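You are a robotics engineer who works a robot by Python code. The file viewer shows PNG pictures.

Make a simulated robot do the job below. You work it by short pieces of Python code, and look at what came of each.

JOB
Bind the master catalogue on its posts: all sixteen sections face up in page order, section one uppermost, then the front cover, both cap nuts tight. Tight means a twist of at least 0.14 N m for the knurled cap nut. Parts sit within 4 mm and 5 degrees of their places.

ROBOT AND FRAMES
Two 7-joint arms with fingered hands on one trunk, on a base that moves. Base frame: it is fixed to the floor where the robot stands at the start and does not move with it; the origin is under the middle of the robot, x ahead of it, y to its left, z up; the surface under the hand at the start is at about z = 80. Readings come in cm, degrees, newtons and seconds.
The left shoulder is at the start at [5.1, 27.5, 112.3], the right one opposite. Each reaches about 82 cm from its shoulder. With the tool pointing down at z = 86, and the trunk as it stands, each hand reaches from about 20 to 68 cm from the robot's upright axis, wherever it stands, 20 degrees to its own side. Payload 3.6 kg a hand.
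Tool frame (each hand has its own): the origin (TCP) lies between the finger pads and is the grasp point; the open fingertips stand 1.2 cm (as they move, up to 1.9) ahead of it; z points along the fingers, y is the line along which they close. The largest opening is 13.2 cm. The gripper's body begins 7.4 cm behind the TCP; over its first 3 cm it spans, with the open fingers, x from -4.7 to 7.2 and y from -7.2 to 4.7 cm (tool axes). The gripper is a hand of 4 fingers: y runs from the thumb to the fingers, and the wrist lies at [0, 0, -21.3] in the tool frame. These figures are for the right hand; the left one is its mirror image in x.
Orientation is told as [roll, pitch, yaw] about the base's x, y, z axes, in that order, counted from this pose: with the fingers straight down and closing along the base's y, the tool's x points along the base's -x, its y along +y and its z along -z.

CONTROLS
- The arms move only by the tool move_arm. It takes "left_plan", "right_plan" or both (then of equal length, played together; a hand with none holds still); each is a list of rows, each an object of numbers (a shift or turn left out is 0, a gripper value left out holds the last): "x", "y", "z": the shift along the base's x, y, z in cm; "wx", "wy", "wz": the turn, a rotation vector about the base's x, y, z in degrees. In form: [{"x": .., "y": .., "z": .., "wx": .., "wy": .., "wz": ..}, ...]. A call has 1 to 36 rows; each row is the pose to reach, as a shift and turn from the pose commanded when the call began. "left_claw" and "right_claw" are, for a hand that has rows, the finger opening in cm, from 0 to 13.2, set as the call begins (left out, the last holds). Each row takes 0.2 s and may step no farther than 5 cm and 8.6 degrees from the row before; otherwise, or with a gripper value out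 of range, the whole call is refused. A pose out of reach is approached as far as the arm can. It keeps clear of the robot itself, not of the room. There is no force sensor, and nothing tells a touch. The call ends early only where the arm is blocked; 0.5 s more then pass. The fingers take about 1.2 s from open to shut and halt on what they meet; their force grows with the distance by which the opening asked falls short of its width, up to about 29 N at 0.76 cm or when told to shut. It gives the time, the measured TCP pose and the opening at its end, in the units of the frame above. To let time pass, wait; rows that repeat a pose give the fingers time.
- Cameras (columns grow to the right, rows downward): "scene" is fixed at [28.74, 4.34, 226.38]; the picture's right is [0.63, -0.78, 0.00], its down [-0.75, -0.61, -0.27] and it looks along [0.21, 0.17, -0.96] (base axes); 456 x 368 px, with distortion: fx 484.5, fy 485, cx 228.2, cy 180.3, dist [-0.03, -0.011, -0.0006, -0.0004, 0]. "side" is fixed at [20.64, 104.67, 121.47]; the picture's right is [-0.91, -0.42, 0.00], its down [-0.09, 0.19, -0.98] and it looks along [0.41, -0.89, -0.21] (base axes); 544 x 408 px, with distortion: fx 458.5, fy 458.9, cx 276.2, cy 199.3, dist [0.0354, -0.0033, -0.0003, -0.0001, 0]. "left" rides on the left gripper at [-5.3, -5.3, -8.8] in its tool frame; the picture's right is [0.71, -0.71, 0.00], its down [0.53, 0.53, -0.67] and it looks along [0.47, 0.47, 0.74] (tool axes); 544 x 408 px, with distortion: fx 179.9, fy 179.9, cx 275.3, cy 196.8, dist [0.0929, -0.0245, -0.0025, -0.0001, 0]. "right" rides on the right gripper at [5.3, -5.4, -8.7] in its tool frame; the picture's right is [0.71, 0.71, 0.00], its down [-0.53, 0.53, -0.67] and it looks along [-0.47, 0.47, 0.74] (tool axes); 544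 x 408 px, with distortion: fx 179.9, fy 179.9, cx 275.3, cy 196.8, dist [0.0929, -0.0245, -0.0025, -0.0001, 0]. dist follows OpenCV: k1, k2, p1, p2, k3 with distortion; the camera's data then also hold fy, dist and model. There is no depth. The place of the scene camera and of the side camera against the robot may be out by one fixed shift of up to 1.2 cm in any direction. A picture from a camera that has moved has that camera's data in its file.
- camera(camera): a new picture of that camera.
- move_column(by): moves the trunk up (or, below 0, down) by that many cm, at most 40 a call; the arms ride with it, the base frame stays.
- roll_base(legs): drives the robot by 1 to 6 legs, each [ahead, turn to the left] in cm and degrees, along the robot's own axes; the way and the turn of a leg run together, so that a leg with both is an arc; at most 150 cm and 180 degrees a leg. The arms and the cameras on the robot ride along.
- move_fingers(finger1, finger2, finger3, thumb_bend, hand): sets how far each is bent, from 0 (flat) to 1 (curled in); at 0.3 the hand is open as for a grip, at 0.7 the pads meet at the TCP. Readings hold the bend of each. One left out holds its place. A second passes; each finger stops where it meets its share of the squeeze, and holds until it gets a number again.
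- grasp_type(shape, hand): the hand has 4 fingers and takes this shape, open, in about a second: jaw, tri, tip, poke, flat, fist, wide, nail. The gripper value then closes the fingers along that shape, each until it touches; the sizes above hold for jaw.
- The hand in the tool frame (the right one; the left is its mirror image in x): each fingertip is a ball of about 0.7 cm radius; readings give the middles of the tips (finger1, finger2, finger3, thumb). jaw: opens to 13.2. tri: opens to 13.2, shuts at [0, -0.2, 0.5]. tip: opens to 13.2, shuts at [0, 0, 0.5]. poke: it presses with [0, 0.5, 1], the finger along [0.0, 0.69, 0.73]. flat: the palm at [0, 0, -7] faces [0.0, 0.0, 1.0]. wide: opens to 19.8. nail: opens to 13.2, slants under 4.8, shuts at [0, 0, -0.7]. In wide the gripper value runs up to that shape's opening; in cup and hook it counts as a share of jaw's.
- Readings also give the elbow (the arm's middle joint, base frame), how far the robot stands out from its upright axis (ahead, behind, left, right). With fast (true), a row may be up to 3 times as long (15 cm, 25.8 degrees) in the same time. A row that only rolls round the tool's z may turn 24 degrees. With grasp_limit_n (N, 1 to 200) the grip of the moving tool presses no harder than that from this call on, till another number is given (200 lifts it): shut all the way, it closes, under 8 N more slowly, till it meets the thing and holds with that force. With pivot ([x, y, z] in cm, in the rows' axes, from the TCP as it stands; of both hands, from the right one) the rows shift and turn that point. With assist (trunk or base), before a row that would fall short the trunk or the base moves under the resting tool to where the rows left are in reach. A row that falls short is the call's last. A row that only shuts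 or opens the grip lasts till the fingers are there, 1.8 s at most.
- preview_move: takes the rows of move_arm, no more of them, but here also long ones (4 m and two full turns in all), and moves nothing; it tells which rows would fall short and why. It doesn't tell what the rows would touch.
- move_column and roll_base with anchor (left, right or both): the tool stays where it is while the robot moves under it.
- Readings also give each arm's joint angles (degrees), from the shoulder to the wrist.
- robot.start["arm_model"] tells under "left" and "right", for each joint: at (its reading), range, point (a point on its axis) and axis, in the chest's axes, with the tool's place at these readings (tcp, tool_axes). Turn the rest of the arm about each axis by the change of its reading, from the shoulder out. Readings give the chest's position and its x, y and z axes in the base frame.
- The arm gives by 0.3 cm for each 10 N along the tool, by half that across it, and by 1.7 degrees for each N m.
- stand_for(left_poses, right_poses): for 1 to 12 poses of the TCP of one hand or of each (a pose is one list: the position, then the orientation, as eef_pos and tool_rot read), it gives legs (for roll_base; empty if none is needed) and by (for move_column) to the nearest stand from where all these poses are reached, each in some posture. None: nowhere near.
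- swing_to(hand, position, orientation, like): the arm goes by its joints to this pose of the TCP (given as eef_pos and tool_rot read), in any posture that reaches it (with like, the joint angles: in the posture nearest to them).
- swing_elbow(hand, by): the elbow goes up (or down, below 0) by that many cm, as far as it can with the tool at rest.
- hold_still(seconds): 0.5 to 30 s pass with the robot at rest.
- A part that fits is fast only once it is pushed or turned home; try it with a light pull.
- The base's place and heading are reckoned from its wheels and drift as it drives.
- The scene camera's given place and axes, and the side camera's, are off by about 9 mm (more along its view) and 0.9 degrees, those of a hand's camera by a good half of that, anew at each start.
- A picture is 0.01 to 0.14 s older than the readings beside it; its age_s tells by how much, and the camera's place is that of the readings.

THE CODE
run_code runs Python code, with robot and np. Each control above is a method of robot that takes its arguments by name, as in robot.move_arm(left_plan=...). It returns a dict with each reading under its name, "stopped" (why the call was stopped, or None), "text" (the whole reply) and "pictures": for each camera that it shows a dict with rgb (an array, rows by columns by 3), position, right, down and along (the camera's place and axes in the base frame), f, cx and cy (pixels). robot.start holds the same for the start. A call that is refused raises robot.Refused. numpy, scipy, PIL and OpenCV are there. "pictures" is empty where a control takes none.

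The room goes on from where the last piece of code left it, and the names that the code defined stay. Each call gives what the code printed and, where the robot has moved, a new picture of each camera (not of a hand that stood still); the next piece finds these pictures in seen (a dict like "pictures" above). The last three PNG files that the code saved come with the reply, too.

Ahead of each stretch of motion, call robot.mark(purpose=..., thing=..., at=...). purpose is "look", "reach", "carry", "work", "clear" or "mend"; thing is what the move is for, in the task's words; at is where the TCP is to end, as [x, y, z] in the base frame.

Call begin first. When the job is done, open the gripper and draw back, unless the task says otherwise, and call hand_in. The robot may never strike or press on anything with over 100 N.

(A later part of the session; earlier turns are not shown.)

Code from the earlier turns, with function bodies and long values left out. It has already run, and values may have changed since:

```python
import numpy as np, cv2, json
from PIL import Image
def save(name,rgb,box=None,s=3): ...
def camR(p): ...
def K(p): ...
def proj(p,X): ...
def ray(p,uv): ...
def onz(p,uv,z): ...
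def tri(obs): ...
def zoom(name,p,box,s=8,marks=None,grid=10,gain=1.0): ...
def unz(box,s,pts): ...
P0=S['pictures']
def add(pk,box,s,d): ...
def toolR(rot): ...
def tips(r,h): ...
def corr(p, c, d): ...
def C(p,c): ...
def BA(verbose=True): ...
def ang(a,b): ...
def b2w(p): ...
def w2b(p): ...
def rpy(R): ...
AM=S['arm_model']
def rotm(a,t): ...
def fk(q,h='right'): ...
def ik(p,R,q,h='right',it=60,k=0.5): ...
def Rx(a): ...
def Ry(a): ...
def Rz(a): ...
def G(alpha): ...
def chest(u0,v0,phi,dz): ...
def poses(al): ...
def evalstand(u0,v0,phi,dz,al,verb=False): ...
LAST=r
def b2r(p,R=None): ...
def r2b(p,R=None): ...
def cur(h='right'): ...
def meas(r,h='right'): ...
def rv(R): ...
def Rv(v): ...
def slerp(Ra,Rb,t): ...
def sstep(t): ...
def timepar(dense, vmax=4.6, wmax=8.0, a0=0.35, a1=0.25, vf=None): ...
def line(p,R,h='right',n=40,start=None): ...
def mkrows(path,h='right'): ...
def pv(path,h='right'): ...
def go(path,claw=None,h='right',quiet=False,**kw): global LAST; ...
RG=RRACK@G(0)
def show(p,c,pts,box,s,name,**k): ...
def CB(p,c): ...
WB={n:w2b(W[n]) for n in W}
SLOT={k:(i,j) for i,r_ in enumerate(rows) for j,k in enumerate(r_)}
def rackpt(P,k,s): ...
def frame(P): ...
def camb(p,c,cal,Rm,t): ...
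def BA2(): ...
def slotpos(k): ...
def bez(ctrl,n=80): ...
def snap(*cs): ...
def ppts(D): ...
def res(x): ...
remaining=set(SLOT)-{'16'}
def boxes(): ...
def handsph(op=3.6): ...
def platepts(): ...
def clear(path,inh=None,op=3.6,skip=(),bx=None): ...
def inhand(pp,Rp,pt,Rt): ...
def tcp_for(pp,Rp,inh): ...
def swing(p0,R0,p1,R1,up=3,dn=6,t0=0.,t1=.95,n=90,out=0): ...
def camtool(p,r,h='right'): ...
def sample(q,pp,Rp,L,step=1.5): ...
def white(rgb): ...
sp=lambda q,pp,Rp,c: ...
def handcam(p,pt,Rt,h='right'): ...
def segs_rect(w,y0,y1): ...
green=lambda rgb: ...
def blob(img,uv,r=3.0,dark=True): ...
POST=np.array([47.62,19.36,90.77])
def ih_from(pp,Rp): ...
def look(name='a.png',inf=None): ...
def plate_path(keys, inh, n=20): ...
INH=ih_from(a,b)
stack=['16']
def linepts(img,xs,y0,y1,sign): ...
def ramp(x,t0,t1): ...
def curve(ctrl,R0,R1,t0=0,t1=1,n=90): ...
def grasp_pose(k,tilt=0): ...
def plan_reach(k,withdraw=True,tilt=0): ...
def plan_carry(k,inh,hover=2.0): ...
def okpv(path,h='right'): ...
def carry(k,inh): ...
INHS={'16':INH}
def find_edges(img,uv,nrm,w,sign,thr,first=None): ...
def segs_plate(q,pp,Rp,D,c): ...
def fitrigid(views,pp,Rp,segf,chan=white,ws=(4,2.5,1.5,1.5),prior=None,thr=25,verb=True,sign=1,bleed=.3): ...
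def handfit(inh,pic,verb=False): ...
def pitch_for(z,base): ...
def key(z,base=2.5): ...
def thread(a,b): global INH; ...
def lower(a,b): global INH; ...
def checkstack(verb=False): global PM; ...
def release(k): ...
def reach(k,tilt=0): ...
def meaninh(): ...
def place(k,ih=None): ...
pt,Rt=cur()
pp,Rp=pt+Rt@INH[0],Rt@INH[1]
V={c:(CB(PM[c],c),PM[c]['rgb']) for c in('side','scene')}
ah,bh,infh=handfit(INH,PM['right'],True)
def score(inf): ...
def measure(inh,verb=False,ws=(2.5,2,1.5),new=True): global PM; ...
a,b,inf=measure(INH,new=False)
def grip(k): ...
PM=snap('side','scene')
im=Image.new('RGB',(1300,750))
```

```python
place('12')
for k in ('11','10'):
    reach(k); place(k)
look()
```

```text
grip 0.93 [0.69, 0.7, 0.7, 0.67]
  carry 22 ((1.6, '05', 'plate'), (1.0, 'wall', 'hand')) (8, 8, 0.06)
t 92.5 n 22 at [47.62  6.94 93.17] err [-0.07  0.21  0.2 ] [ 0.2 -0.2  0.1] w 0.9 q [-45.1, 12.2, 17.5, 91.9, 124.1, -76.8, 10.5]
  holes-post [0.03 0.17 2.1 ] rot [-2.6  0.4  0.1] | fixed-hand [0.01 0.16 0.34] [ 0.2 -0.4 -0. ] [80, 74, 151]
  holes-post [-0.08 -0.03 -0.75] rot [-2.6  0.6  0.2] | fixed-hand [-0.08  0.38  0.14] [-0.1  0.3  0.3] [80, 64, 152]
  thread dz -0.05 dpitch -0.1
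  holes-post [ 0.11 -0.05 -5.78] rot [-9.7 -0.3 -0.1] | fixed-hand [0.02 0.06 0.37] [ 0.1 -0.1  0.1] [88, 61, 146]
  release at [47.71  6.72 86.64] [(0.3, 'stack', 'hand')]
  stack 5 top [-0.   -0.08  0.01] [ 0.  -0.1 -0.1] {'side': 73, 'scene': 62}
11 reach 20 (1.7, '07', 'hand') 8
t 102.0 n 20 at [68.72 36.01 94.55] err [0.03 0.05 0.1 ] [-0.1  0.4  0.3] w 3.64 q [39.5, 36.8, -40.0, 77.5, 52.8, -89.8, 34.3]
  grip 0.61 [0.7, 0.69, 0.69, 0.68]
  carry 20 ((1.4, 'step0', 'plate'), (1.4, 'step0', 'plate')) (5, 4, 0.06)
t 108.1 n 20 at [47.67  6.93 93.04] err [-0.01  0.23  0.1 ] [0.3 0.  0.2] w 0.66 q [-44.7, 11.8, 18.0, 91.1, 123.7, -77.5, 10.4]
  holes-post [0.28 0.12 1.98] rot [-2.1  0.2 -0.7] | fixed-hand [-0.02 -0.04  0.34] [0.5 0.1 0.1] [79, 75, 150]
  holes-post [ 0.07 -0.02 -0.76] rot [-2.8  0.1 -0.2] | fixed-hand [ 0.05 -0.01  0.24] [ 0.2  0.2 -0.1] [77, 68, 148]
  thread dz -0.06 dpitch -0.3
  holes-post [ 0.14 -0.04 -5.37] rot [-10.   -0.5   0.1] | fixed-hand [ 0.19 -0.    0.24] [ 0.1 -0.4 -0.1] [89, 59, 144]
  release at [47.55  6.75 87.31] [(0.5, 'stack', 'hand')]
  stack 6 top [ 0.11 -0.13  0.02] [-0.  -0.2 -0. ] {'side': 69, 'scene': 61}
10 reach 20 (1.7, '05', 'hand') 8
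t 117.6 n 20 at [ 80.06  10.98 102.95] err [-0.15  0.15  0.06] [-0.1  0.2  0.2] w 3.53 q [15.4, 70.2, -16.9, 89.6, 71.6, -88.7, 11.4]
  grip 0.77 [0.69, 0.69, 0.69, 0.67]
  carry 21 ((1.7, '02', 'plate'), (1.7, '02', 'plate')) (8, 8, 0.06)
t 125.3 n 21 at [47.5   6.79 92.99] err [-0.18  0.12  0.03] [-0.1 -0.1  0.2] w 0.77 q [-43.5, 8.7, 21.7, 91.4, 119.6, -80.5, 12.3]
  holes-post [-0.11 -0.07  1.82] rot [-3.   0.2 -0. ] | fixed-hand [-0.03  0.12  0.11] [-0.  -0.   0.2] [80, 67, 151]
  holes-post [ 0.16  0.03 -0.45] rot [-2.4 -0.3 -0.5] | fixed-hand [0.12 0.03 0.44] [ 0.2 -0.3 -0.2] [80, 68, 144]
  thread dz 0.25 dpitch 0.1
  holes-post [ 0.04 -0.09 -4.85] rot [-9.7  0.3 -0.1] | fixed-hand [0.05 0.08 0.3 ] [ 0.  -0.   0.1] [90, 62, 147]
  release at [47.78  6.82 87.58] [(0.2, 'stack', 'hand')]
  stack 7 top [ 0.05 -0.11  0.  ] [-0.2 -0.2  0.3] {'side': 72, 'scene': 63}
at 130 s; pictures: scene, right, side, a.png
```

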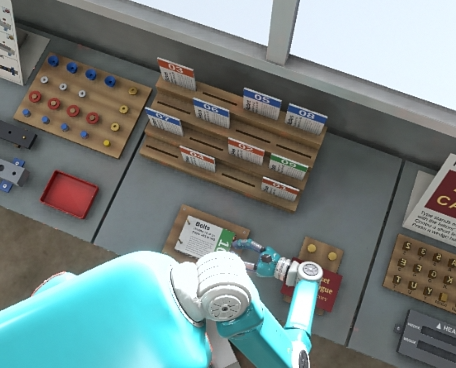

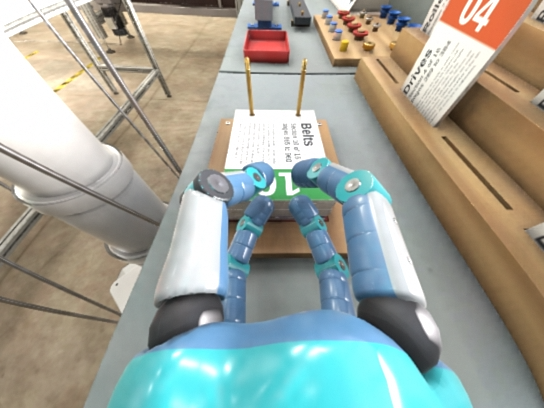

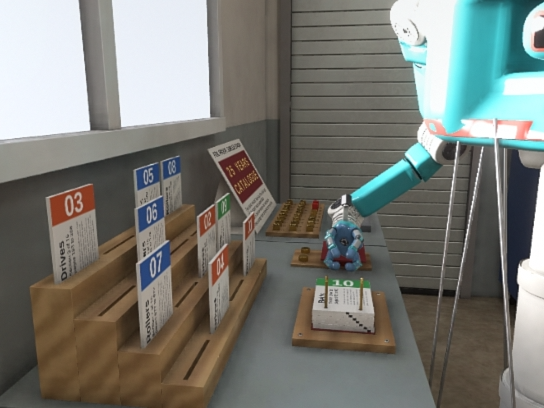

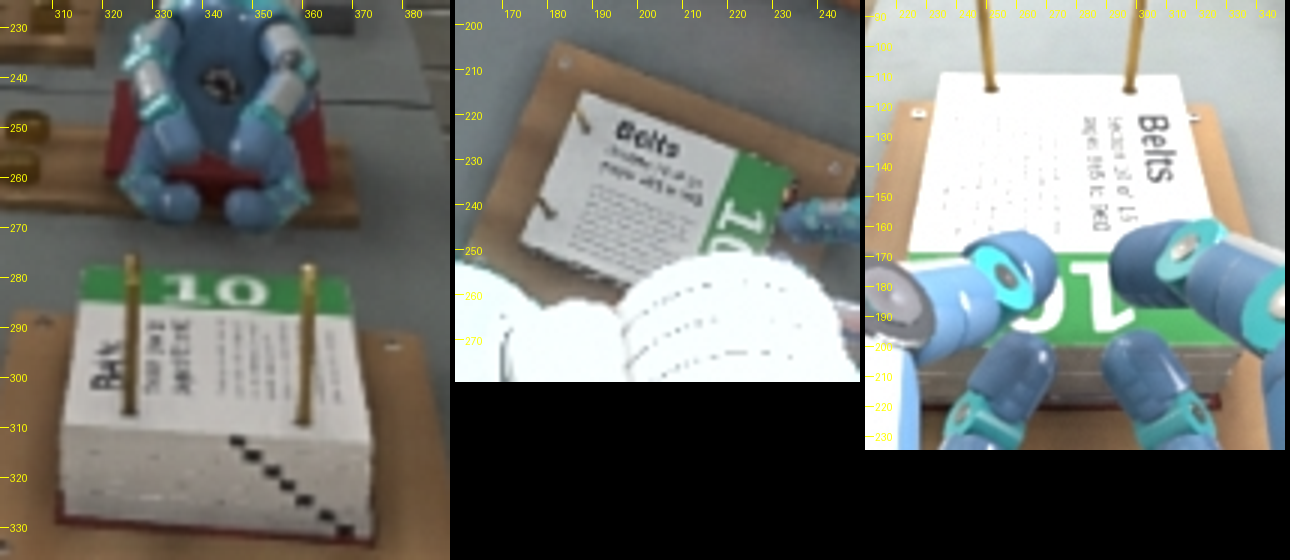

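```python
for k in ('09','08','07','06'):
    reach(k); place(k)
look()
```

```text
09 reach 19 (1.8, '09', 'hand') 8
t 134.1 n 19 at [74.5  -1.48 98.79] err [0.05 0.26 0.12] [-0.1  0.4 -0.1] w 3.56 q [-19.4, 69.4, 6.7, 101.0, 69.3, -81.7, 4.0]
  grip 0.76 [0.7, 0.69, 0.69, 0.68]
  carry 21 ((1.8, '01', 'plate'), (1.8, '01', 'plate')) (8, 8, 0.06)
t 140.6 n 21 at [47.8   6.89 93.09] err [0.1  0.18 0.11] [-0.  -0.3 -0.1] w 0.75 q [-42.9, 5.8, 24.9, 92.3, 116.8, -82.6, 13.8]
  holes-post [ 0.03 -0.06  1.99] rot [-2.7 -0.8 -0.4] | fixed-hand [-0.26  0.39  0.41] [-0.8  0.  -0.6] [80, 71, 3]
  holes-post [ 0.02 -0.02 -0.82] rot [-2.7  0.4  0.2] | fixed-hand [0.15 0.1  0.2 ] [0.1 0.3 0.1] [79, 67, 147]
  thread dz -0.12 dpitch -0.2
  holes-post [ 0.07 -0.09 -4.42] rot [-10.   -0.3  -0.1] | fixed-hand [ 0.16 -0.02  0.24] [ 0.3 -0.1  0.2] [90, 64, 146]
  release at [47.74  6.93 88.26] [(0.4, 'stack', 'hand')]
  stack 8 top [ 0.13 -0.12 -0.  ] [-0.1 -0.1  0.2] {'side': 64, 'scene': 62}
08 reach 20 (1.8, '08', 'hand') 8
t 149.8 n 20 at [ 86.17  -1.61 107.21] err [0.19 0.13 0.1 ] [-0.1  0.1  0.1] w 3.61 q [5.6, 76.8, -1.4, 74.9, 76.3, -90.6, -11.1]
  grip 0.82 [0.69, 0.69, 0.69, 0.67]
  carry 21 ((1.8, 'step3', 'plate'), (1.1, 'wall', 'hand')) (5, 8, 0.06)
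t 157.9 n 21 at [47.81  6.61 93.07] err [ 0.13 -0.09  0.09] [ 0.1 -0.1  0.2] w 0.82 q [-42.0, 5.6, 26.1, 91.2, 116.2, -84.2, 14.3]
  holes-post [ 0.   -0.16  1.91] rot [-2.8  0.   0.5] | fixed-hand [ 0.25 -0.07  0.2 ] [ 0.  -0.1  0. ] [80, 72, 151]
  holes-post [-0.06  0.07 -0.4 ] rot [-1.2  0.5 -0.1] | fixed-hand [ 0.14 -0.06  0.27] [ 0.2 -0.2  0.2] [79, 69, 151]
  thread dz 0.30 dpitch 1.3
  holes-post [ 0.07 -0.05 -4.09] rot [-11.   -0.1  -0.2] | fixed-hand [ 0.15 -0.03  0.25] [0.1 0.1 0. ] [91, 65, 148]
  release at [47.69  6.93 88.72] [(0.4, 'stack', 'hand')]
  stack 9 top [ 0.14 -0.07 -0.01] [-0.2 -0.2  0.2] {'side': 68, 'scene': 66}
07 reach 20 (1.8, '07', 'hand') 8
t 167.0 n 20 at [74.58 36.12 98.79] err [0.13 0.17 0.12] [-0.1  0.1 -0.1] w 3.52 q [45.3, 38.0, -35.9, 67.9, 54.7, -92.0, 25.5]
  grip 0.89 [0.69, 0.69, 0.7, 0.67]
  carry 21 ((1.4, '04', 'plate'), (1.4, '04', 'plate')) (6.5, 8, 0.06)
t 174.5 n 21 at [47.7   6.72 93.1 ] err [0.04 0.02 0.13] [-0.1 -0.2  0. ] w 0.88 q [-44.8, 12.2, 17.5, 91.4, 123.9, -77.0, 10.2]
  holes-post [-0.01 -0.04  2.03] rot [-2.5 -0.1  0.4] | fixed-hand [0.06 0.28 0.09] [-0.3 -0.3  0. ] [80, 72, 156]
  holes-post [ 0.07 -0.02 -0.76] rot [-2.5  0.4 -0.1] | fixed-hand [ 0.12  0.37 -0.01] [-0.3  0.2  0. ] [79, 67, 153]
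  thread dz -0.06 dpitch -0.0
  holes-post [ 0.01 -0.09 -3.19] rot [-9.7  0.  -0.1] | fixed-hand [0.08 0.08 0.32] [ 0.3  0.2 -0. ] [89, 67, 147]
  release at [47.57  6.9  89.25] [(0.4, 'stack', 'hand')]
  stack 10 top [ 0.08 -0.13 -0.01] [0. 0. 0.] {'side': 65, 'scene': 67}
06 reach 20 (1.8, '06', 'hand') 8
t 183.8 n 20 at [ 80.21  23.51 102.97] err [-0.01  0.12  0.08] [-0.   0.1  0.1] w 3.73 q [36.6, 57.3, -30.6, 78.6, 65.7, -92.4, 17.9]
  grip 0.84 [0.68, 0.67, 0.67, 0.67]
  carry 21 ((1.8, 'step2', 'plate'), (1.8, 'step2', 'plate')) (5, 8, 0.06)
t 190.2 n 21 at [47.67  6.88 93.31] err [0.02 0.15 0.32] [ 0. -0.  0.] w 0.7 q [-45.3, 13.4, 16.2, 91.9, 125.2, -75.7, 9.6]
  holes-post [0.18 0.05 2.12] rot [-2.3 -1.  -0.8] | fixed-hand [0.06 0.18 0.27] [ 0.1 -0.2  0.1] [79, 74, 152]
  holes-post [ 0.05 -0.06 -0.77] rot [-2.5  0.3 -0.1] | fixed-hand [ 0.11  0.51 -0.07] [-0.4  0.1 -0. ] [80, 68, 149]
  thread dz -0.07 dpitch -0.0
  holes-post [ 0.04  0.03 -2.8 ] rot [-10.   -0.2   0.1] | fixed-hand [0.13 0.09 0.41] [ 0.5 -0.1 -0. ] [89, 68, 148]
  release at [47.65  6.89 89.73] [(0.4, 'stack', 'hand')]
  stack 11 top [-0.01 -0.12 -0.01] [-0.1 -0.2  0. ] {'side': 70, 'scene': 67}
at 195 s; pictures: scene, right, side, a.png
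```

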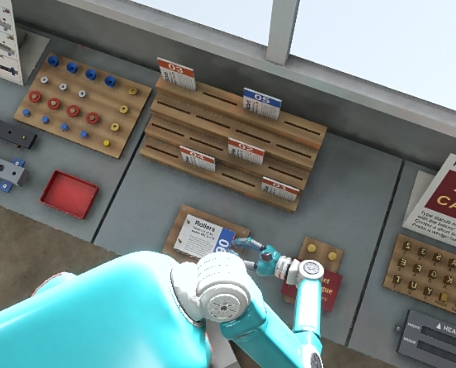

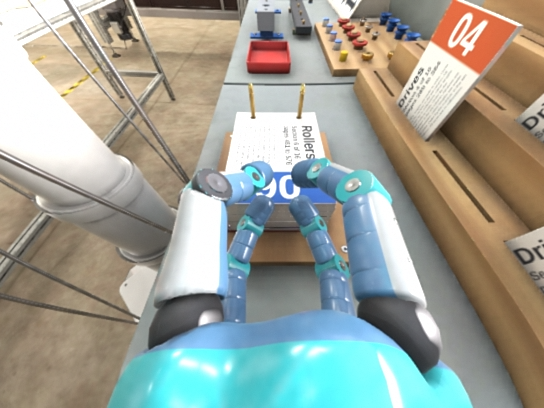

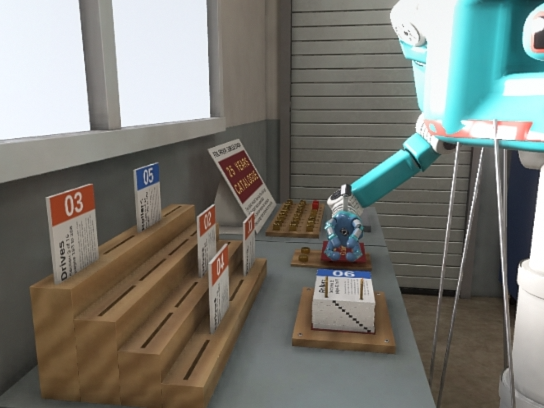

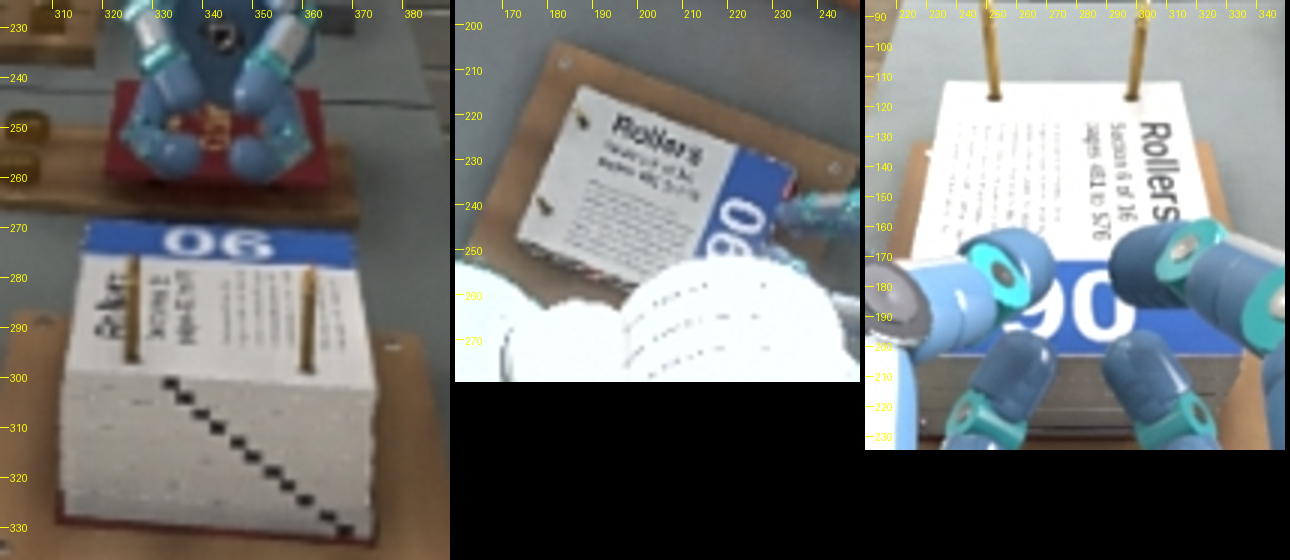

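```python
AIM=np.array([47.66,19.35,0])
def key(z,base=2.5):
    th=pitch_for(z,base); return (AIM+[0,.25*np.sin(np.radians(th)),z],Rx(-th))
def plan_carry(k,inh,hover=2.0):
    p0,R0=cur(); ph,Rh=tcp_for(POST+[.04,0,hover],Rx(-2.5 if len(stack)<13 else -4),inh); i,j=SLOT[k]
    for lift,up in((5,4),(5,8),(6.5,8),(8,8),(9.5,8),(11,6),(12.5,5),(14,5),(16,5)):
      for t0 in (.06,.15):
        p1=p0+[0,0,lift]
        c2=curve([p1,p1+[0,0,up],p1+[-12,0,up],ph+[0,0,11],ph],R0,Rh,t0,.93)
        dense=line(p1,R0,n=10)+c2
        c=clear(c2[2:-4:2],inh,op=.8,skip=('sill','wall')+tuple('step%d'%a for a in range(i+1,4))+tuple(q for q in remaining if SLOT[q][0]>i)); m=min(c)
        c_b=min(clear(c2[2:-4:2],inh,op=.8))
        if m[0]>1.3 and c_b[0]>0.5: 
            return timepar(dense,vf=lambda p,x:3.0 if p[2]<p0[2]+4 and x<.1 else 4.6,a0=.34,a1=.25),(m,c_b),(lift,up,t0)
    raise RuntimeError(str((m,c_b)))
def tilted(ih,tilt):
    # in-hand pose when the tool was leaned by tilt about the grasp point
    M=(Ry(-tilt)@RG).T@RG; return M@ih[0],M@ih[1]
ih=tilted(meaninh(),1.5)
reach('05',tilt=1.5); place('05',ih); print(rv(INHS['05'][1]@meaninh()[1].T)); INH05=INHS.pop('05')
reach('04'); place('04'); look()
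```

```text
05 reach 20 (1.7, '05', 'hand') 8
t 199.5 n 20 at [ 86.04  11.01 107.2 ] err [0.06 0.19 0.09] [-0.1  0.2  0. ] w 3.61 q [27.2, 72.1, -21.8, 76.7, 73.9, -90.6, 3.4]
  grip 0.68 [0.7, 0.69, 0.69, 0.68]
  carry 21 ((1.8, 'step3', 'plate'), (1.6, 'wall', 'hand')) (5, 8, 0.06)
t 206.0 n 21 at [47.7   6.76 92.99] err [-0.01  0.    0.02] [ 0.2  0.1 -0.1] w 0.68 q [-45.0, 12.3, 17.8, 92.0, 122.9, -76.2, 11.4]
  holes-post [ 0.08 -0.12  1.54] rot [-3.7  0.5 -0.4] | fixed-hand [ 0.15 -0.07  0.15] [ 0.4  0.2 -0. ] [80, 72, 152]
  holes-post [ 0.03  0.05 -0.55] rot [-2.4 -0.2  0. ] | fixed-hand [0.13 0.04 0.23] [0.3 0.1 0.1] [80, 69, 150]
  thread dz 0.15 dpitch 0.1
  holes-post [ 0.08  0.07 -2.44] rot [-10.3   0.1  -0. ] | fixed-hand [0.12 0.14 0.23] [0.2 0.2 0.2] [91, 70, 149]
  release at [47.77  6.95 90.29] [(0.5, 'stack', 'hand')]
  stack 12 top [ 0.14 -0.06 -0.03] [-0.1  0.   0.4] {'side': 73, 'scene': 67}
[-0.036  0.32   0.48 ]
04 reach 19 (1.8, '04', 'hand') 8
t 214.9 n 19 at [68.93 23.3  94.58] err [ 0.25 -0.09  0.13] [-0.1  0.1 -0.1] w 3.57 q [21.6, 52.2, -32.3, 98.0, 55.5, -88.7, 33.8]
  grip 0.77 [0.7, 0.69, 0.69, 0.68]
  carry 20 ((1.8, 'step0', 'plate'), (1.8, 'step0', 'plate')) (5, 8, 0.06)
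t 221.3 n 20 at [47.84  6.99 92.95] err [ 0.13  0.23 -0.02] [0.  0.1 0. ] w 0.76 q [-44.3, 12.3, 17.6, 90.7, 123.9, -77.2, 10.3]
  holes-post [0.24 0.07 1.87] rot [-2.5  0.2  0.2] | fixed-hand [0.12 0.07 0.12] [0.1 0.2 0.1] [80, 72, 152]
  holes-post [ 0.07  0.05 -0.69] rot [-4.4 -0.  -0.2] | fixed-hand [0.13 0.11 0.12] [ 0.1  0.2 -0. ] [83, 70, 142]
  thread dz 0.01 dpitch 0.1
  holes-post [ 0.15 -0.02 -1.77] rot [-9.9 -0.4 -0.3] | fixed-hand [0.2  0.12 0.28] [ 0.5 -0.2 -0.2] [89, 70, 149]
  release at [47.5   6.79 90.89] [(0.5, 'stack', 'hand')]
  stack 13 top [ 0.16 -0.08 -0.04] [-0.2 -0.1  0.4] {'side': 75, 'scene': 68}
at 226 s; pictures: scene, right, side, a.png
```

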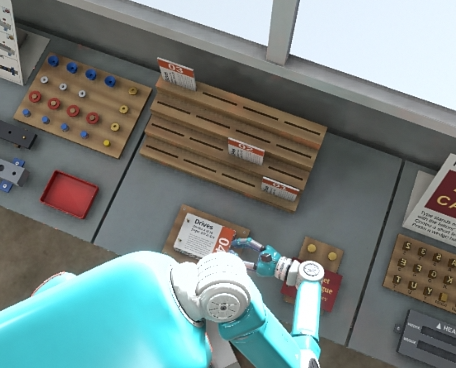

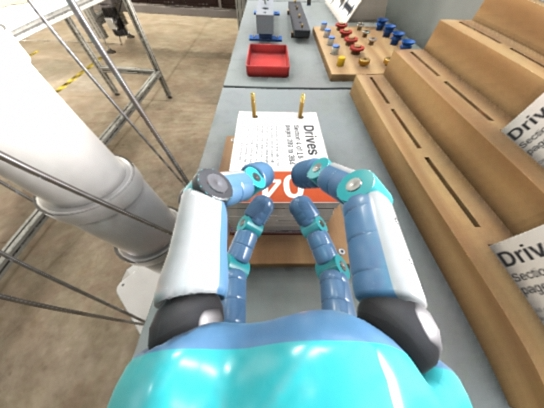

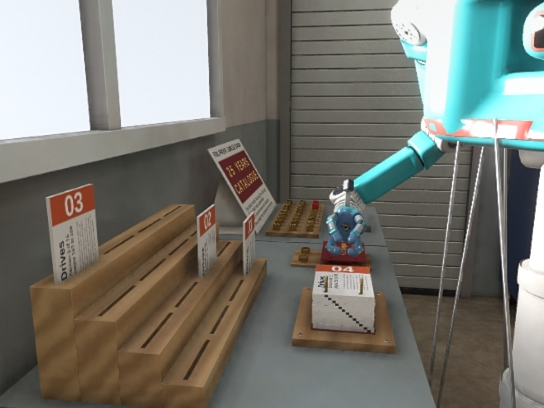

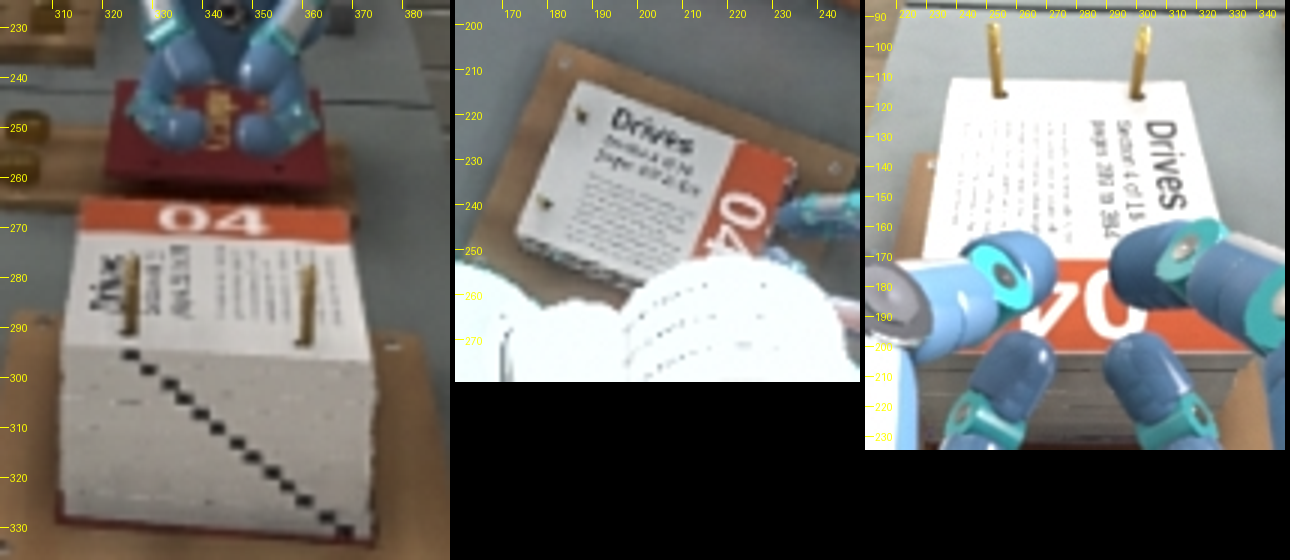

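```python
for k in ('03','02'):
    reach(k); place(k)
look()
```

```text
03 reach 21 (1.8, '03', 'hand') 8
t 230.9 n 21 at [ 86.03  36.1  107.19] err [0.05 0.15 0.08] [-0.   0.3  0. ] w 3.75 q [69.0, 35.6, -41.4, 24.7, 62.0, -87.9, -0.5]
  grip 0.84 [0.68, 0.69, 0.7, 0.67]
  carry 21 ((1.5, 'step3', 'plate'), (1.0, 'wall', 'hand')) (5, 4, 0.06)
t 237.4 n 21 at [47.59  6.8  93.54] err [-0.05  0.05  0.23] [ 0.2 -0.1  0. ] w 0.96 q [-46.0, 12.1, 17.7, 93.9, 122.7, -75.8, 12.1]
  holes-post [-0.06  0.15  2.23] rot [-3.9  0.3 -0.1] | fixed-hand [-0.05  0.36  0.19] [-0.3 -0.2 -0.1] [81, 74, 154]
  holes-post [ 0.19 -0.07 -0.87] rot [-6.8  0.1 -0.2] | fixed-hand [0.06 0.07 0.22] [ 0.3 -0.1 -0. ] [85, 71, 146]
  thread dz -0.17 dpitch 0.0
  holes-post [ 0.17  0.07 -1.39] rot [-10.1   0.3  -0.3] | fixed-hand [0.16 0.08 0.34] [ 0.6  0.1 -0.2] [89, 70, 144]
  release at [47.68  6.81 91.22] [(0.4, 'stack', 'hand')]
  stack 14 top [ 0.17 -0.05 -0.05] [-0.1 -0.2 -0.7] {'side': 76, 'scene': 70}
02 reach 19 (1.8, '02', 'hand') 8
t 246.2 n 19 at [74.48 10.87 98.73] err [0.03 0.04 0.06] [-0.1  0.3 -0.1] w 3.59 q [6.4, 68.7, -17.3, 100.7, 67.3, -84.1, 20.0]
  grip 0.75 [0.69, 0.68, 0.68, 0.68]
  carry 20 ((1.4, 'step1', 'plate'), (1.4, 'step1', 'plate')) (5, 4, 0.06)
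t 252.3 n 20 at [47.64  6.94 93.38] err [0.01 0.21 0.1 ] [-0.2  0.1 -0.1] w 0.58 q [-45.9, 13.1, 16.6, 93.3, 123.5, -74.6, 11.2]
  holes-post [ 0.29 -0.04  1.8 ] rot [-4.1  0.1 -1.4] | fixed-hand [0.06 0.08 0.13] [ 0.2  0.3 -0. ] [81, 73, 153]
  holes-post [ 0.09 -0.01 -0.53] rot [-8.9 -0.4 -0.1] | fixed-hand [0.1  0.05 0.31] [ 0.4 -0.1 -0. ] [88, 71, 149]
  thread dz 0.17 dpitch 0.2
  holes-post [ 0.09 -0.02 -0.88] rot [-10.2  -0.1  -0.1] | fixed-hand [0.13 0.05 0.35] [ 0.3 -0.1 -0.1] [89, 70, 148]
  release at [47.7   6.93 91.74] [(0.4, 'stack', 'hand')]
  stack 15 top [ 0.19 -0.09 -0.05] [-0.1  0.   0.1] {'side': 72, 'scene': 70}
at 256 s; pictures: scene, right, side, a.png
```

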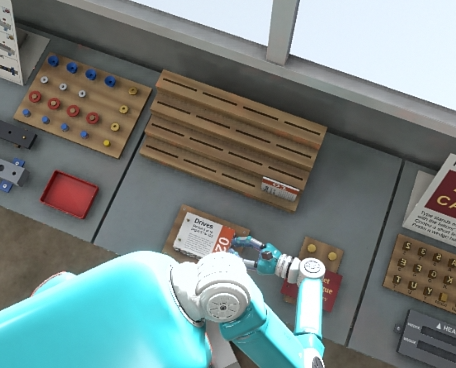

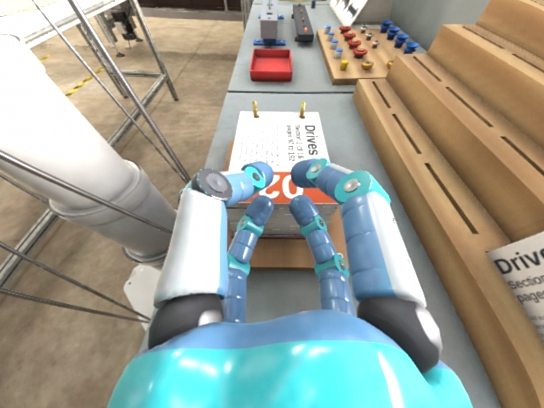

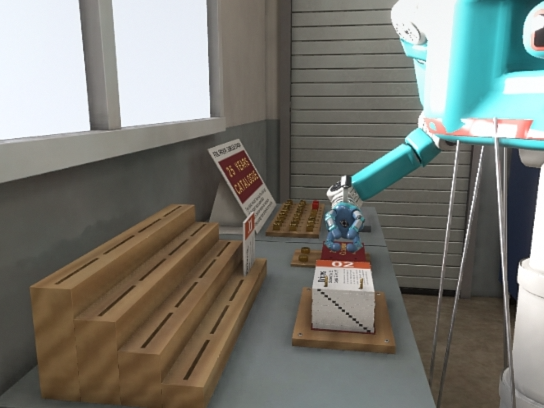

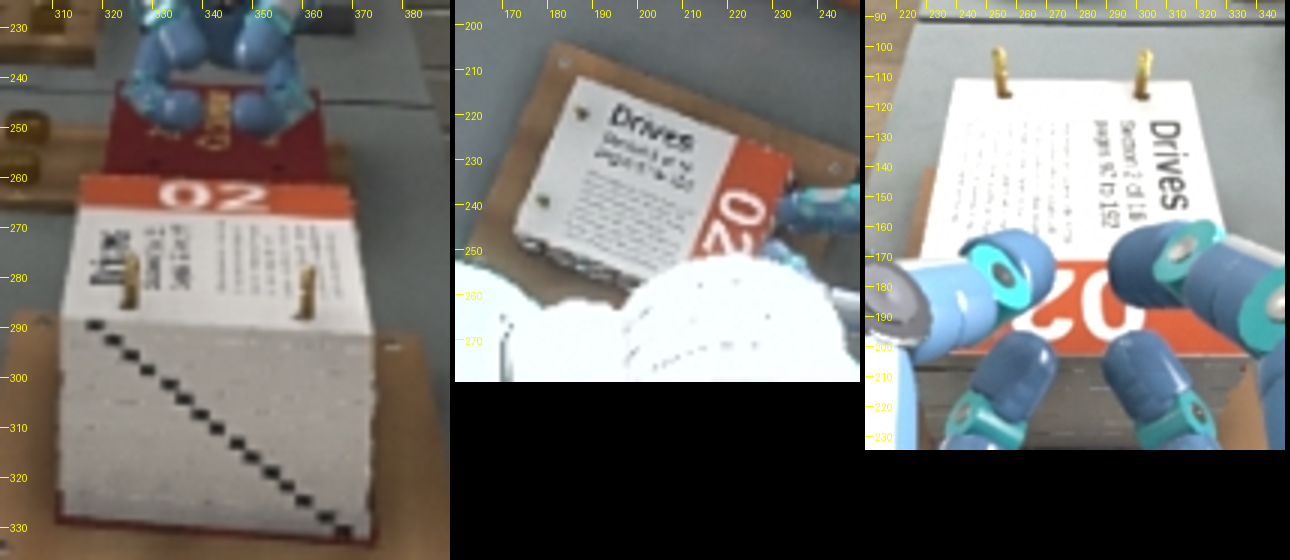

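```python
k='01'; reach(k); ih=meaninh(); grip(k); carry(k,ih); a,b,inf=measure(ih)
if inf['n']['side']<55 or inf['n']['scene']<40 or np.abs(inf['dh']-[0,.1,.25]).max()>.35 or np.abs(inf['dr']).max()>1.5: look(inf=inf); raise RuntimeError('fit')
a,b=thread(a,b); print(cur()[0],clear([cur()],None,op=2.2)); look()
```

```text
01 reach 19 (1.8, '01', 'hand') 8
t 260.5 n 19 at [68.77 -1.75 94.59] err [ 0.09 -0.01  0.14] [0.1 0.1 0.2] w 3.63 q [-26.9, 68.6, 1.1, 108.8, 64.2, -72.5, 11.2]
  grip 0.82 [0.7, 0.69, 0.69, 0.68]
  carry 20 ((1.4, 'step0', 'plate'), (1.4, 'step0', 'plate')) (5, 4, 0.06)
t 267.1 n 20 at [47.76  6.91 93.64] err [0.11 0.21 0.34] [ 0.1 -0.1  0. ] w 0.79 q [-46.0, 14.4, 15.6, 93.2, 124.8, -74.1, 10.6]
  holes-post [-0.38 -0.02  2.08] rot [-3.9  0.5  1.8] | fixed-hand [0.07 0.   0.39] [ 0.2 -0.   0.1] [82, 72, 152]
  holes-post [-0.01  0.04 -0.76] rot [-11.1   0.1   0. ] | fixed-hand [0.01 0.12 0.23] [ 0.3 -0.1  0.2] [90, 70, 148]
  thread dz -0.09 dpitch 0.2
[47.667  6.913 92.173] [(0.3, 'stack', 'hand')]
at 268 s; pictures: scene, right, side, a.png
```

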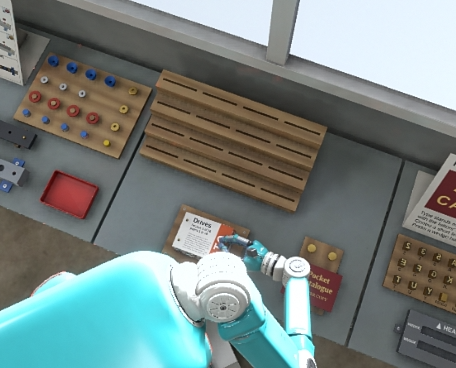

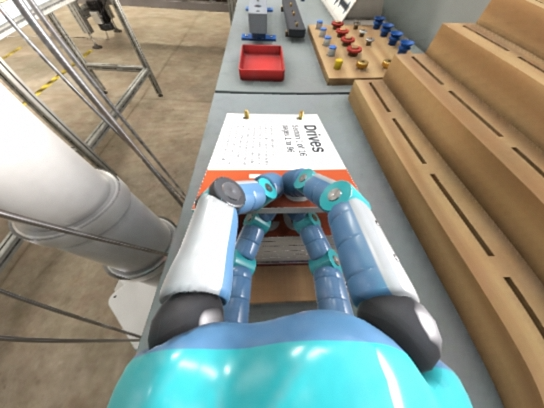

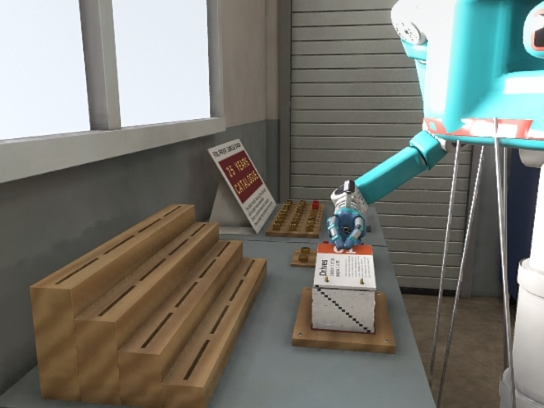

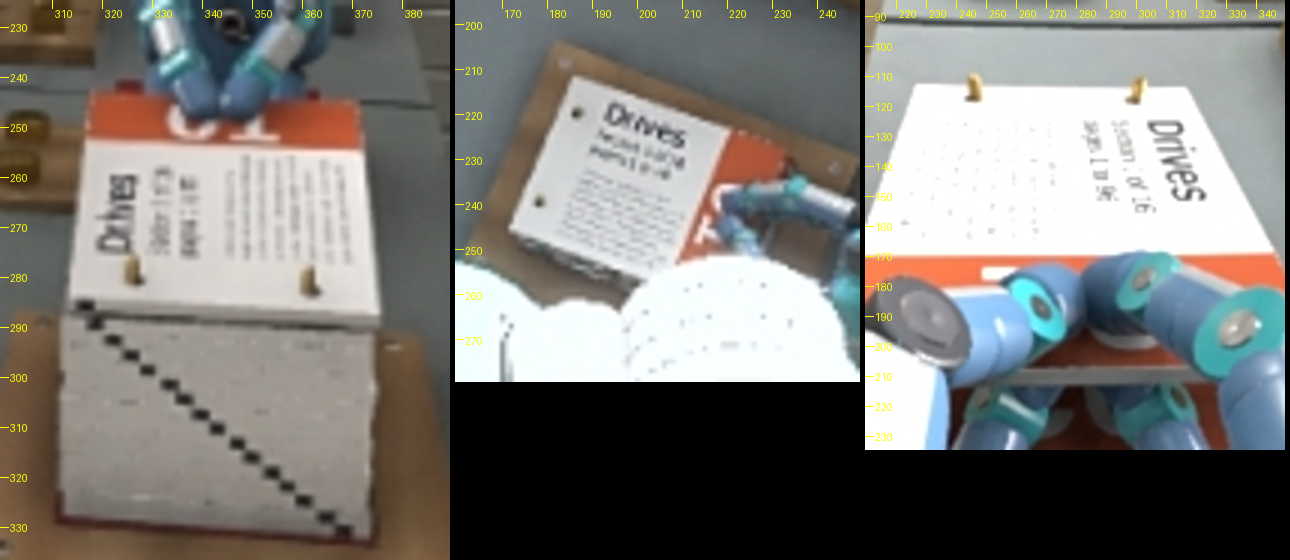

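```python
release('01'); look()
print({n:WB[n].round(2) for n in('cFL','cFR','cNL','cNR','hF','hN','nL','nR')})
im=Image.new('RGB',(1500,800))
im.paste(zoom(None,P0['side'],(285,232,378,275),16,gain=1.8),(0,0)); im.save('b.png')
q=CB(P0['side'],'side')
def onv(q,uv,v): d=ray(q,uv); return q['position']+d*((v-q['position'][1])/d[:,1])[:,None]
print('stand',onz(q,unz((280,230),9,[(95,310),(828,342),(135,177),(805,205)]),80.9).round(1))
print('stand scene',onz(CB(P0['scene'],'scene'),unz((150,195),7,[(1090,288),(1357,390),(928,735)]),80.9).round(1))
```

```text
stack 16 top [ 0.15 -0.06 -0.08] [-0.2 -0.3  0.6] {'side': 78, 'scene': 71}
{'cFL': array([ 53.05, -12.2 ,  82.98]), 'cFR': array([ 53.01, -27.32,  82.98]), 'cNL': array([ 42.24, -12.21,  82.98]), 'cNR': array([ 42.14, -27.27,  82.97]), 'hF': array([ 50.66, -13.51,  82.98]), 'hN': array([ 44.68, -13.57,  82.98]), 'nL': array([ 57.65, -16.53,  82.  ]), 'nR': array([ 57.63, -22.93,  82.01])}
stand [[ 60.6 -13.2  80.9]
 [ 40.7 -13.4  80.9]
 [ 60.7 -25.   80.9]
 [ 40.7 -25.1  80.9]]
stand scene [[ 60.6 -13.8  80.9]
 [ 60.6 -25.7  80.9]
 [ 40.6 -13.7  80.9]]
at 270 s; pictures: scene, right, side, a.png, b.png
```

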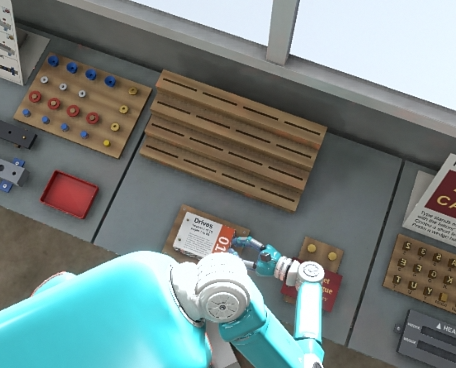

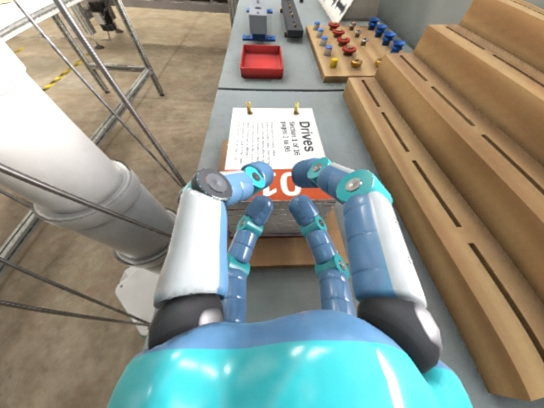

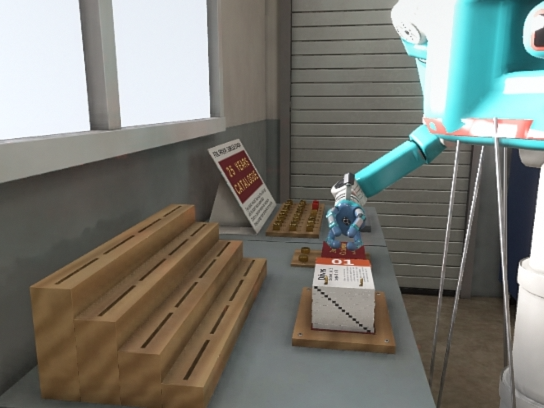

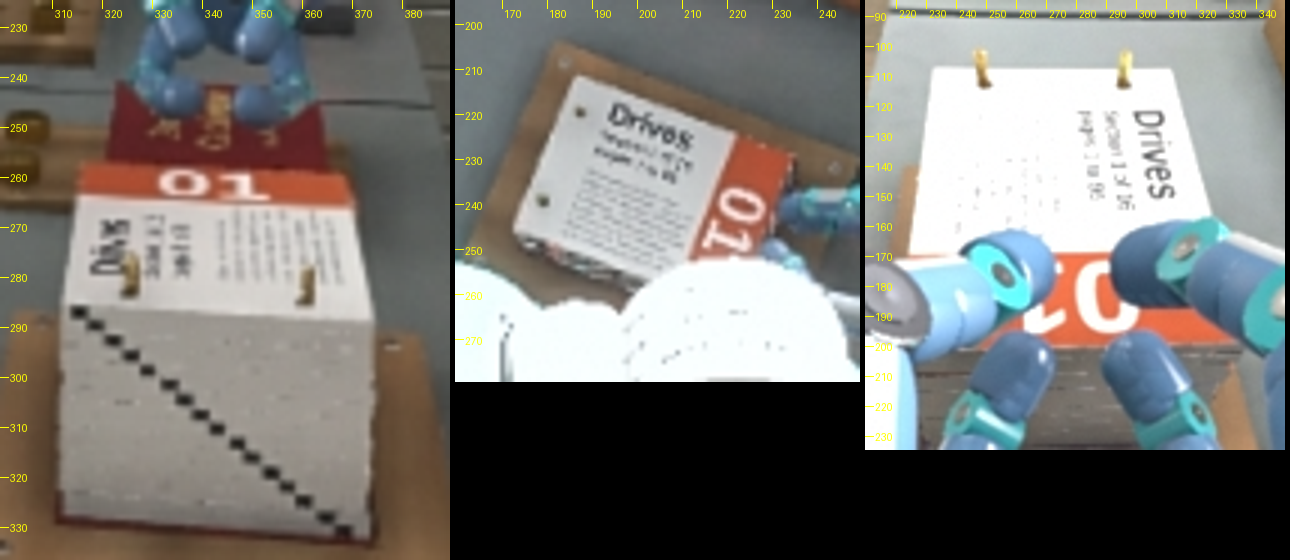

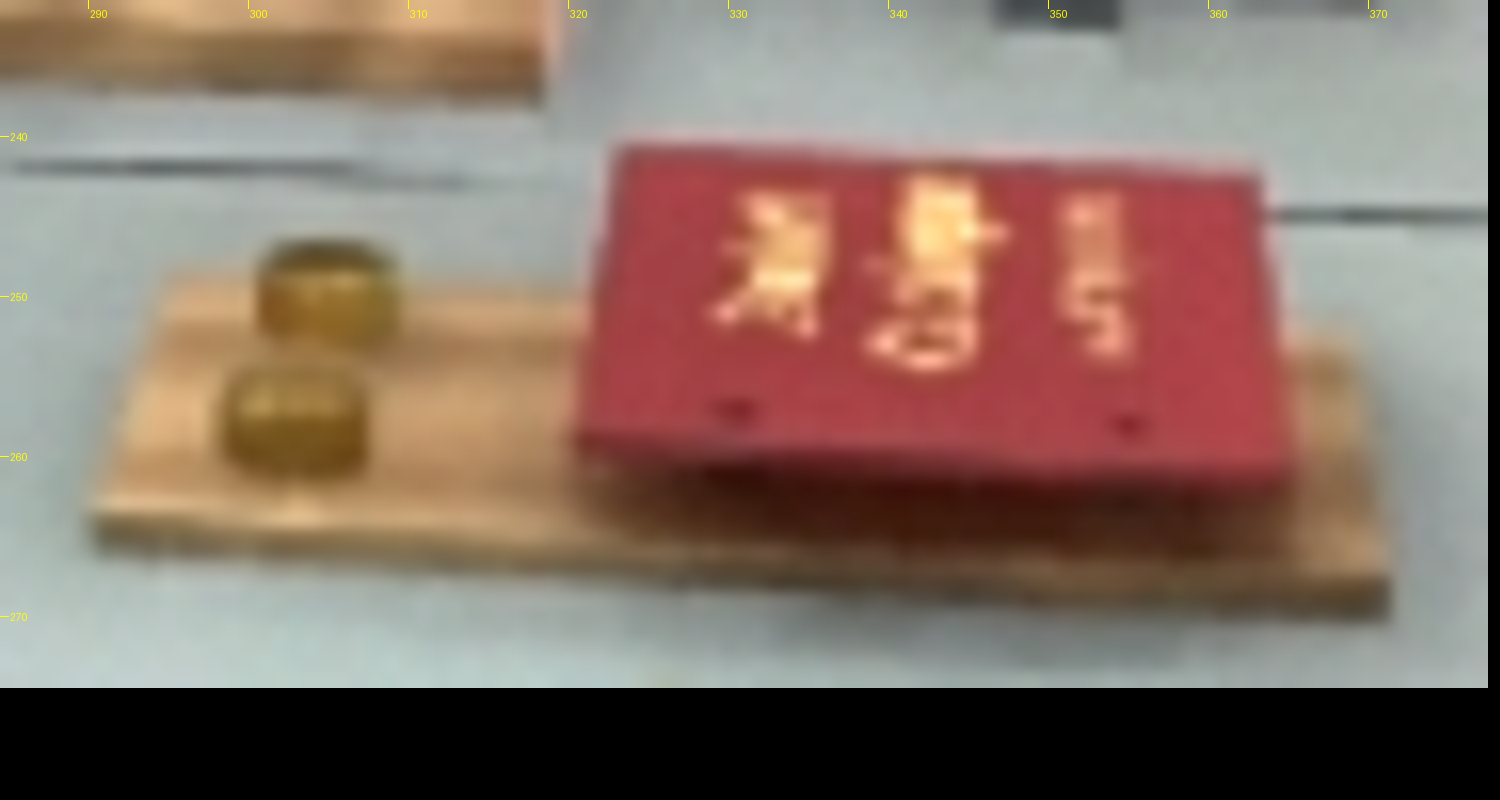

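```python
RC=Rx(-90)@G(0)
cc=np.mean([WB[n] for n in('cFL','cFR','cNL','cNR')],0); print(cc)
def chestb(r):
    return r2b(r['chest position'],np.array(r['chest axes']).T)
def follow(path,r=None,h='right'):
    r=r or LAST; c,Rc=chestb(r); q=np.array(r[h+'_joint angles']); o=[]
    for p,R in path:
        q,e,m,el=ik(Rc.T@(p-c),Rc.T@R,q,h,it=14,k=.15); o.append((q.round(0),round(e,1)))
    return o
p0,R0=cur(); ab=cc+[0,0,8]
pathA=timepar(curve([p0,p0+[0,-6,2],ab+[0,4,6],ab],R0,RC,0.05,.95))
print(len(pathA),min(clear(pathA,None,op=13.2)),pv(pathA))
pathB=timepar(line(cc+[0,0,.5],RC,start=pathA[-1]))+timepar(curve([cc,cc+[0,0,12],[47.65,13.15,100],[47.65,13.15,90]],RC,RC))
print(pv((pathA+pathB)[::2]))
for q in follow(pathA+pathB)[::3]: print(q)
```

```text
[ 47.609 -19.747  82.976]
13 (3.4, 'stack', 'hand') every row is in reach
right fingertips at the last pose, as now bent (base frame): [[51.9, -2.6, 90.6], [52.5, -5.0, 90.6], [50.2, -5.8, 90.6], [49.5, -3.4, 90.6]]
right hand would fall short: row 13 (row 13: joint 4 at its end (1 is at the shoulder); short by 5.3 cm and 0.0 degrees; another posture of the arm reaches the last pose; with assist the robot looks for a place from which the rows are in reach)
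right fingertips at the last pose, as now bent (base frame): [[41.8, 28.7, 89.6], [42.5, 26.4, 89.6], [40.1, 25.5, 89.6], [39.4, 27.9, 89.6]]
(array([-51.,  16.,  20.,  96., 122., -73.,  12.]), np.float64(0.0))
(array([-61.,  20.,  26., 108., 109., -66.,  26.]), np.float64(0.0))
(array([-66.,  20.,  32., 119.,  85., -67.,  44.]), np.float64(0.1))
(array([-64.,  17.,  35., 125.,  58., -76.,  55.]), np.float64(0.0))
(array([-59.,  13.,  36., 120.,  45., -79.,  52.]), np.float64(0.0))
(array([-52.,   8.,  35., 109.,  38., -74.,  45.]), np.float64(0.0))
(array([-52.,   6.,  37., 116.,  37., -80.,  46.]), np.float64(0.0))
(array([-49.,   2.,  29., 138.,  28., -97.,  62.]), np.float64(0.0))
(array([ -36.,    2.,    9.,  144.,   10., -110.,   79.]), np.float64(0.0))
(array([ -27.,   -0.,   -4.,  132.,    0., -106.,   87.]), np.float64(0.0))
at 270 s; pictures: scene, side
```

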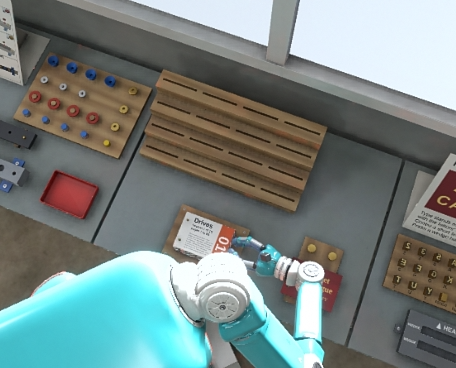

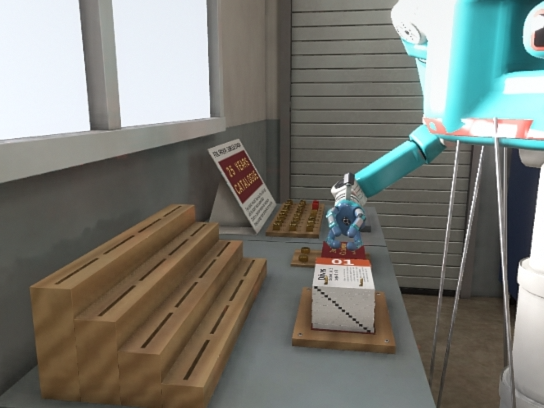

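```python
tg=np.array([47.65,13.15,92.0])
pathB=[(cc+[0,0,.5],RC)]+timepar(curve([cc,cc+[0,0,8],[56,-12,94],[58,8,93],tg+[0,0,1.5],tg],RC,RC))+[(tg-[0,0,2],RC)]
print(pv(pathA[1::3]+[pathA[-1]]+pathB))
for q in follow(pathA+pathB)[12::2]: print(q)
c,Rc=chestb(LAST); print(c,Rc@AM['right']['P'][1]+c)
for nm,p in (('postF',[50.65,19.36,90.5]),('postN',[44.66,19.36,90.5]),('nL',[57.65,-16.5,81.8]),('nR',[57.65,-22.9,81.8])):
    for qs in ([-27,0,-4,132,0,-106,87],[0,60,-60,130,60,-60,90]):
        r_=ik(Rc.T@(np.array(p)-c),Rc.T@RC,qs,it=60); print(nm,r_[0].round(0),round(r_[1],1),(Rc@r_[3]+c).round(0))
```

```text
every row is in reach
right fingertips at the last pose, as now bent (base frame): [[41.8, 28.7, 89.6], [42.5, 26.4, 89.6], [40.1, 25.5, 89.6], [39.4, 27.9, 89.6]]
(array([-59.,  13.,  36., 120.,  45., -79.,  52.]), np.float64(0.0))
(array([-53.,  10.,  33., 109.,  39., -73.,  47.]), np.float64(0.0))
(array([-51.,  10.,  35., 121.,  38., -85.,  54.]), np.float64(0.0))
(array([-43.,  12.,  30., 129.,  32., -96.,  66.]), np.float64(0.0))
(array([ -34.,   12.,   19.,  133.,   23., -104.,   78.]), np.float64(0.0))
(array([ -27.,   10.,    5.,  135.,   13., -109.,   88.]), np.float64(0.0))
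(array([ -25.,    7.,   -5.,  135.,    6., -109.,   94.]), np.float64(0.0))
(array([ -26.,    8.,   -8.,  130.,    5., -104.,   96.]), np.float64(0.0))
[ 13.453  19.932 136.02 ] [ 35.992   3.854 138.858]
postF [ -13.    9.  -11.  123.    7. -108.  103.] 0.0 [ 35.  -4. 105.]
postF [ -1.  40. -35. 123.  32. -96. 138.] 0.0 [ 51. -10. 111.]
postN [ -21.    1.  -17.  127.   -4. -107.  101.] 0.0 [ 29.  -4. 106.]
postN [  -8.   31.  -36.  128.   20. -102.  137.] 0.0 [ 44.  -9. 108.]
nL [-37.  19.  32.  96.  36. -76.  52.] 0.0 [ 30. -18. 112.]
nL [-30.  81. -45.  97.  54. -21. 116.] 0.0 [ 53. -24. 131.]
nR [-38.  20.  39.  88.  41. -75.  41.] 0.0 [ 31. -19. 113.]
nR [-22.  86. -65.  88.  74.  -5. 100.] 0.0 [ 54. -23. 132.]
at 270 s; pictures: scene, side
```

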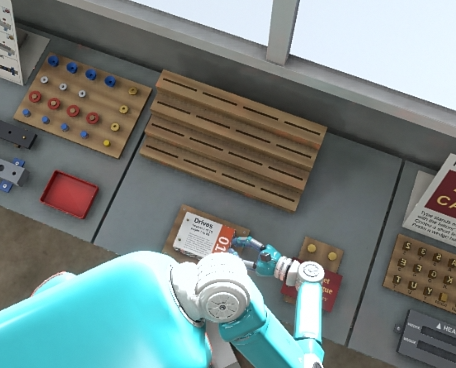

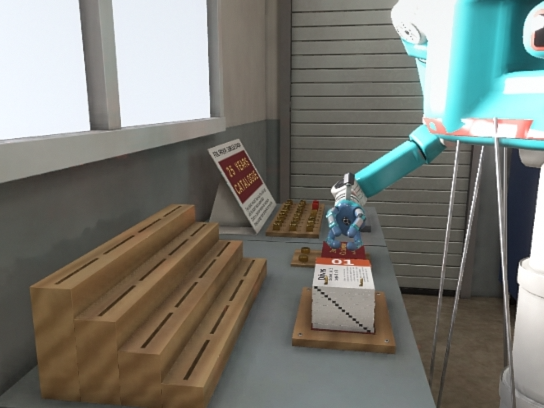

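```python
robot.mark(purpose="reach",thing="front cover",at=list(b2r(cc+[0,0,-.5]).round(1)))
ab=cc+[0,0,5]
pathA=timepar(curve([p0,p0+[0,-6,2],ab+[0,3,7],ab],R0,RC,0.05,.9)); print(min(clear(pathA,None,op=13.2))); okpv(pathA)
r=go(pathA,claw=13.2); print(r['right_fingertips'])
r=robot.grasp_type(shape='wide',hand='right'); LAST=r; print(r['right_gripper_width'],r['right_bend'],r['right_fingertips'])
PM=snap('side','scene','right'); P7=PM; POSE7=cur()
q=handcam(PM['right'],*cur())
zoom('a.png',PM['right'],(0,0,544,408),2.4,grid=20,marks=proj(q,[WB[n] for n in('cFL','cFR','cNL','cNR','hF','hN','nL','nR')])); zoom('b.png',PM['side'],(280,150,410,275),7)
```

```text
(3.4, 'stack', 'hand')
t 273.4 n 13 at [ 47.65 -19.67  87.98] err [0.04 0.07 0.  ] [ 0.1  0.3 -0.2] w 13.2 q [-57.1, 11.5, 34.6, 115.9, 42.6, -76.7, 49.9]
[[7.24, -0.04, 0.5], [-0.01, 7.26, 0.55], [-7.28, 0.04, 0.5], [0.03, -7.28, 0.6]]
19.44 [0.0, 0.0, 0.0, 0.03] [[10.37, 0.02, -1.7], [-0.03, 10.27, -1.75], [-10.36, -0.01, -1.73], [0.0, -10.48, -1.79]]
at 274 s; pictures: scene, right, side, a.png, b.png
```

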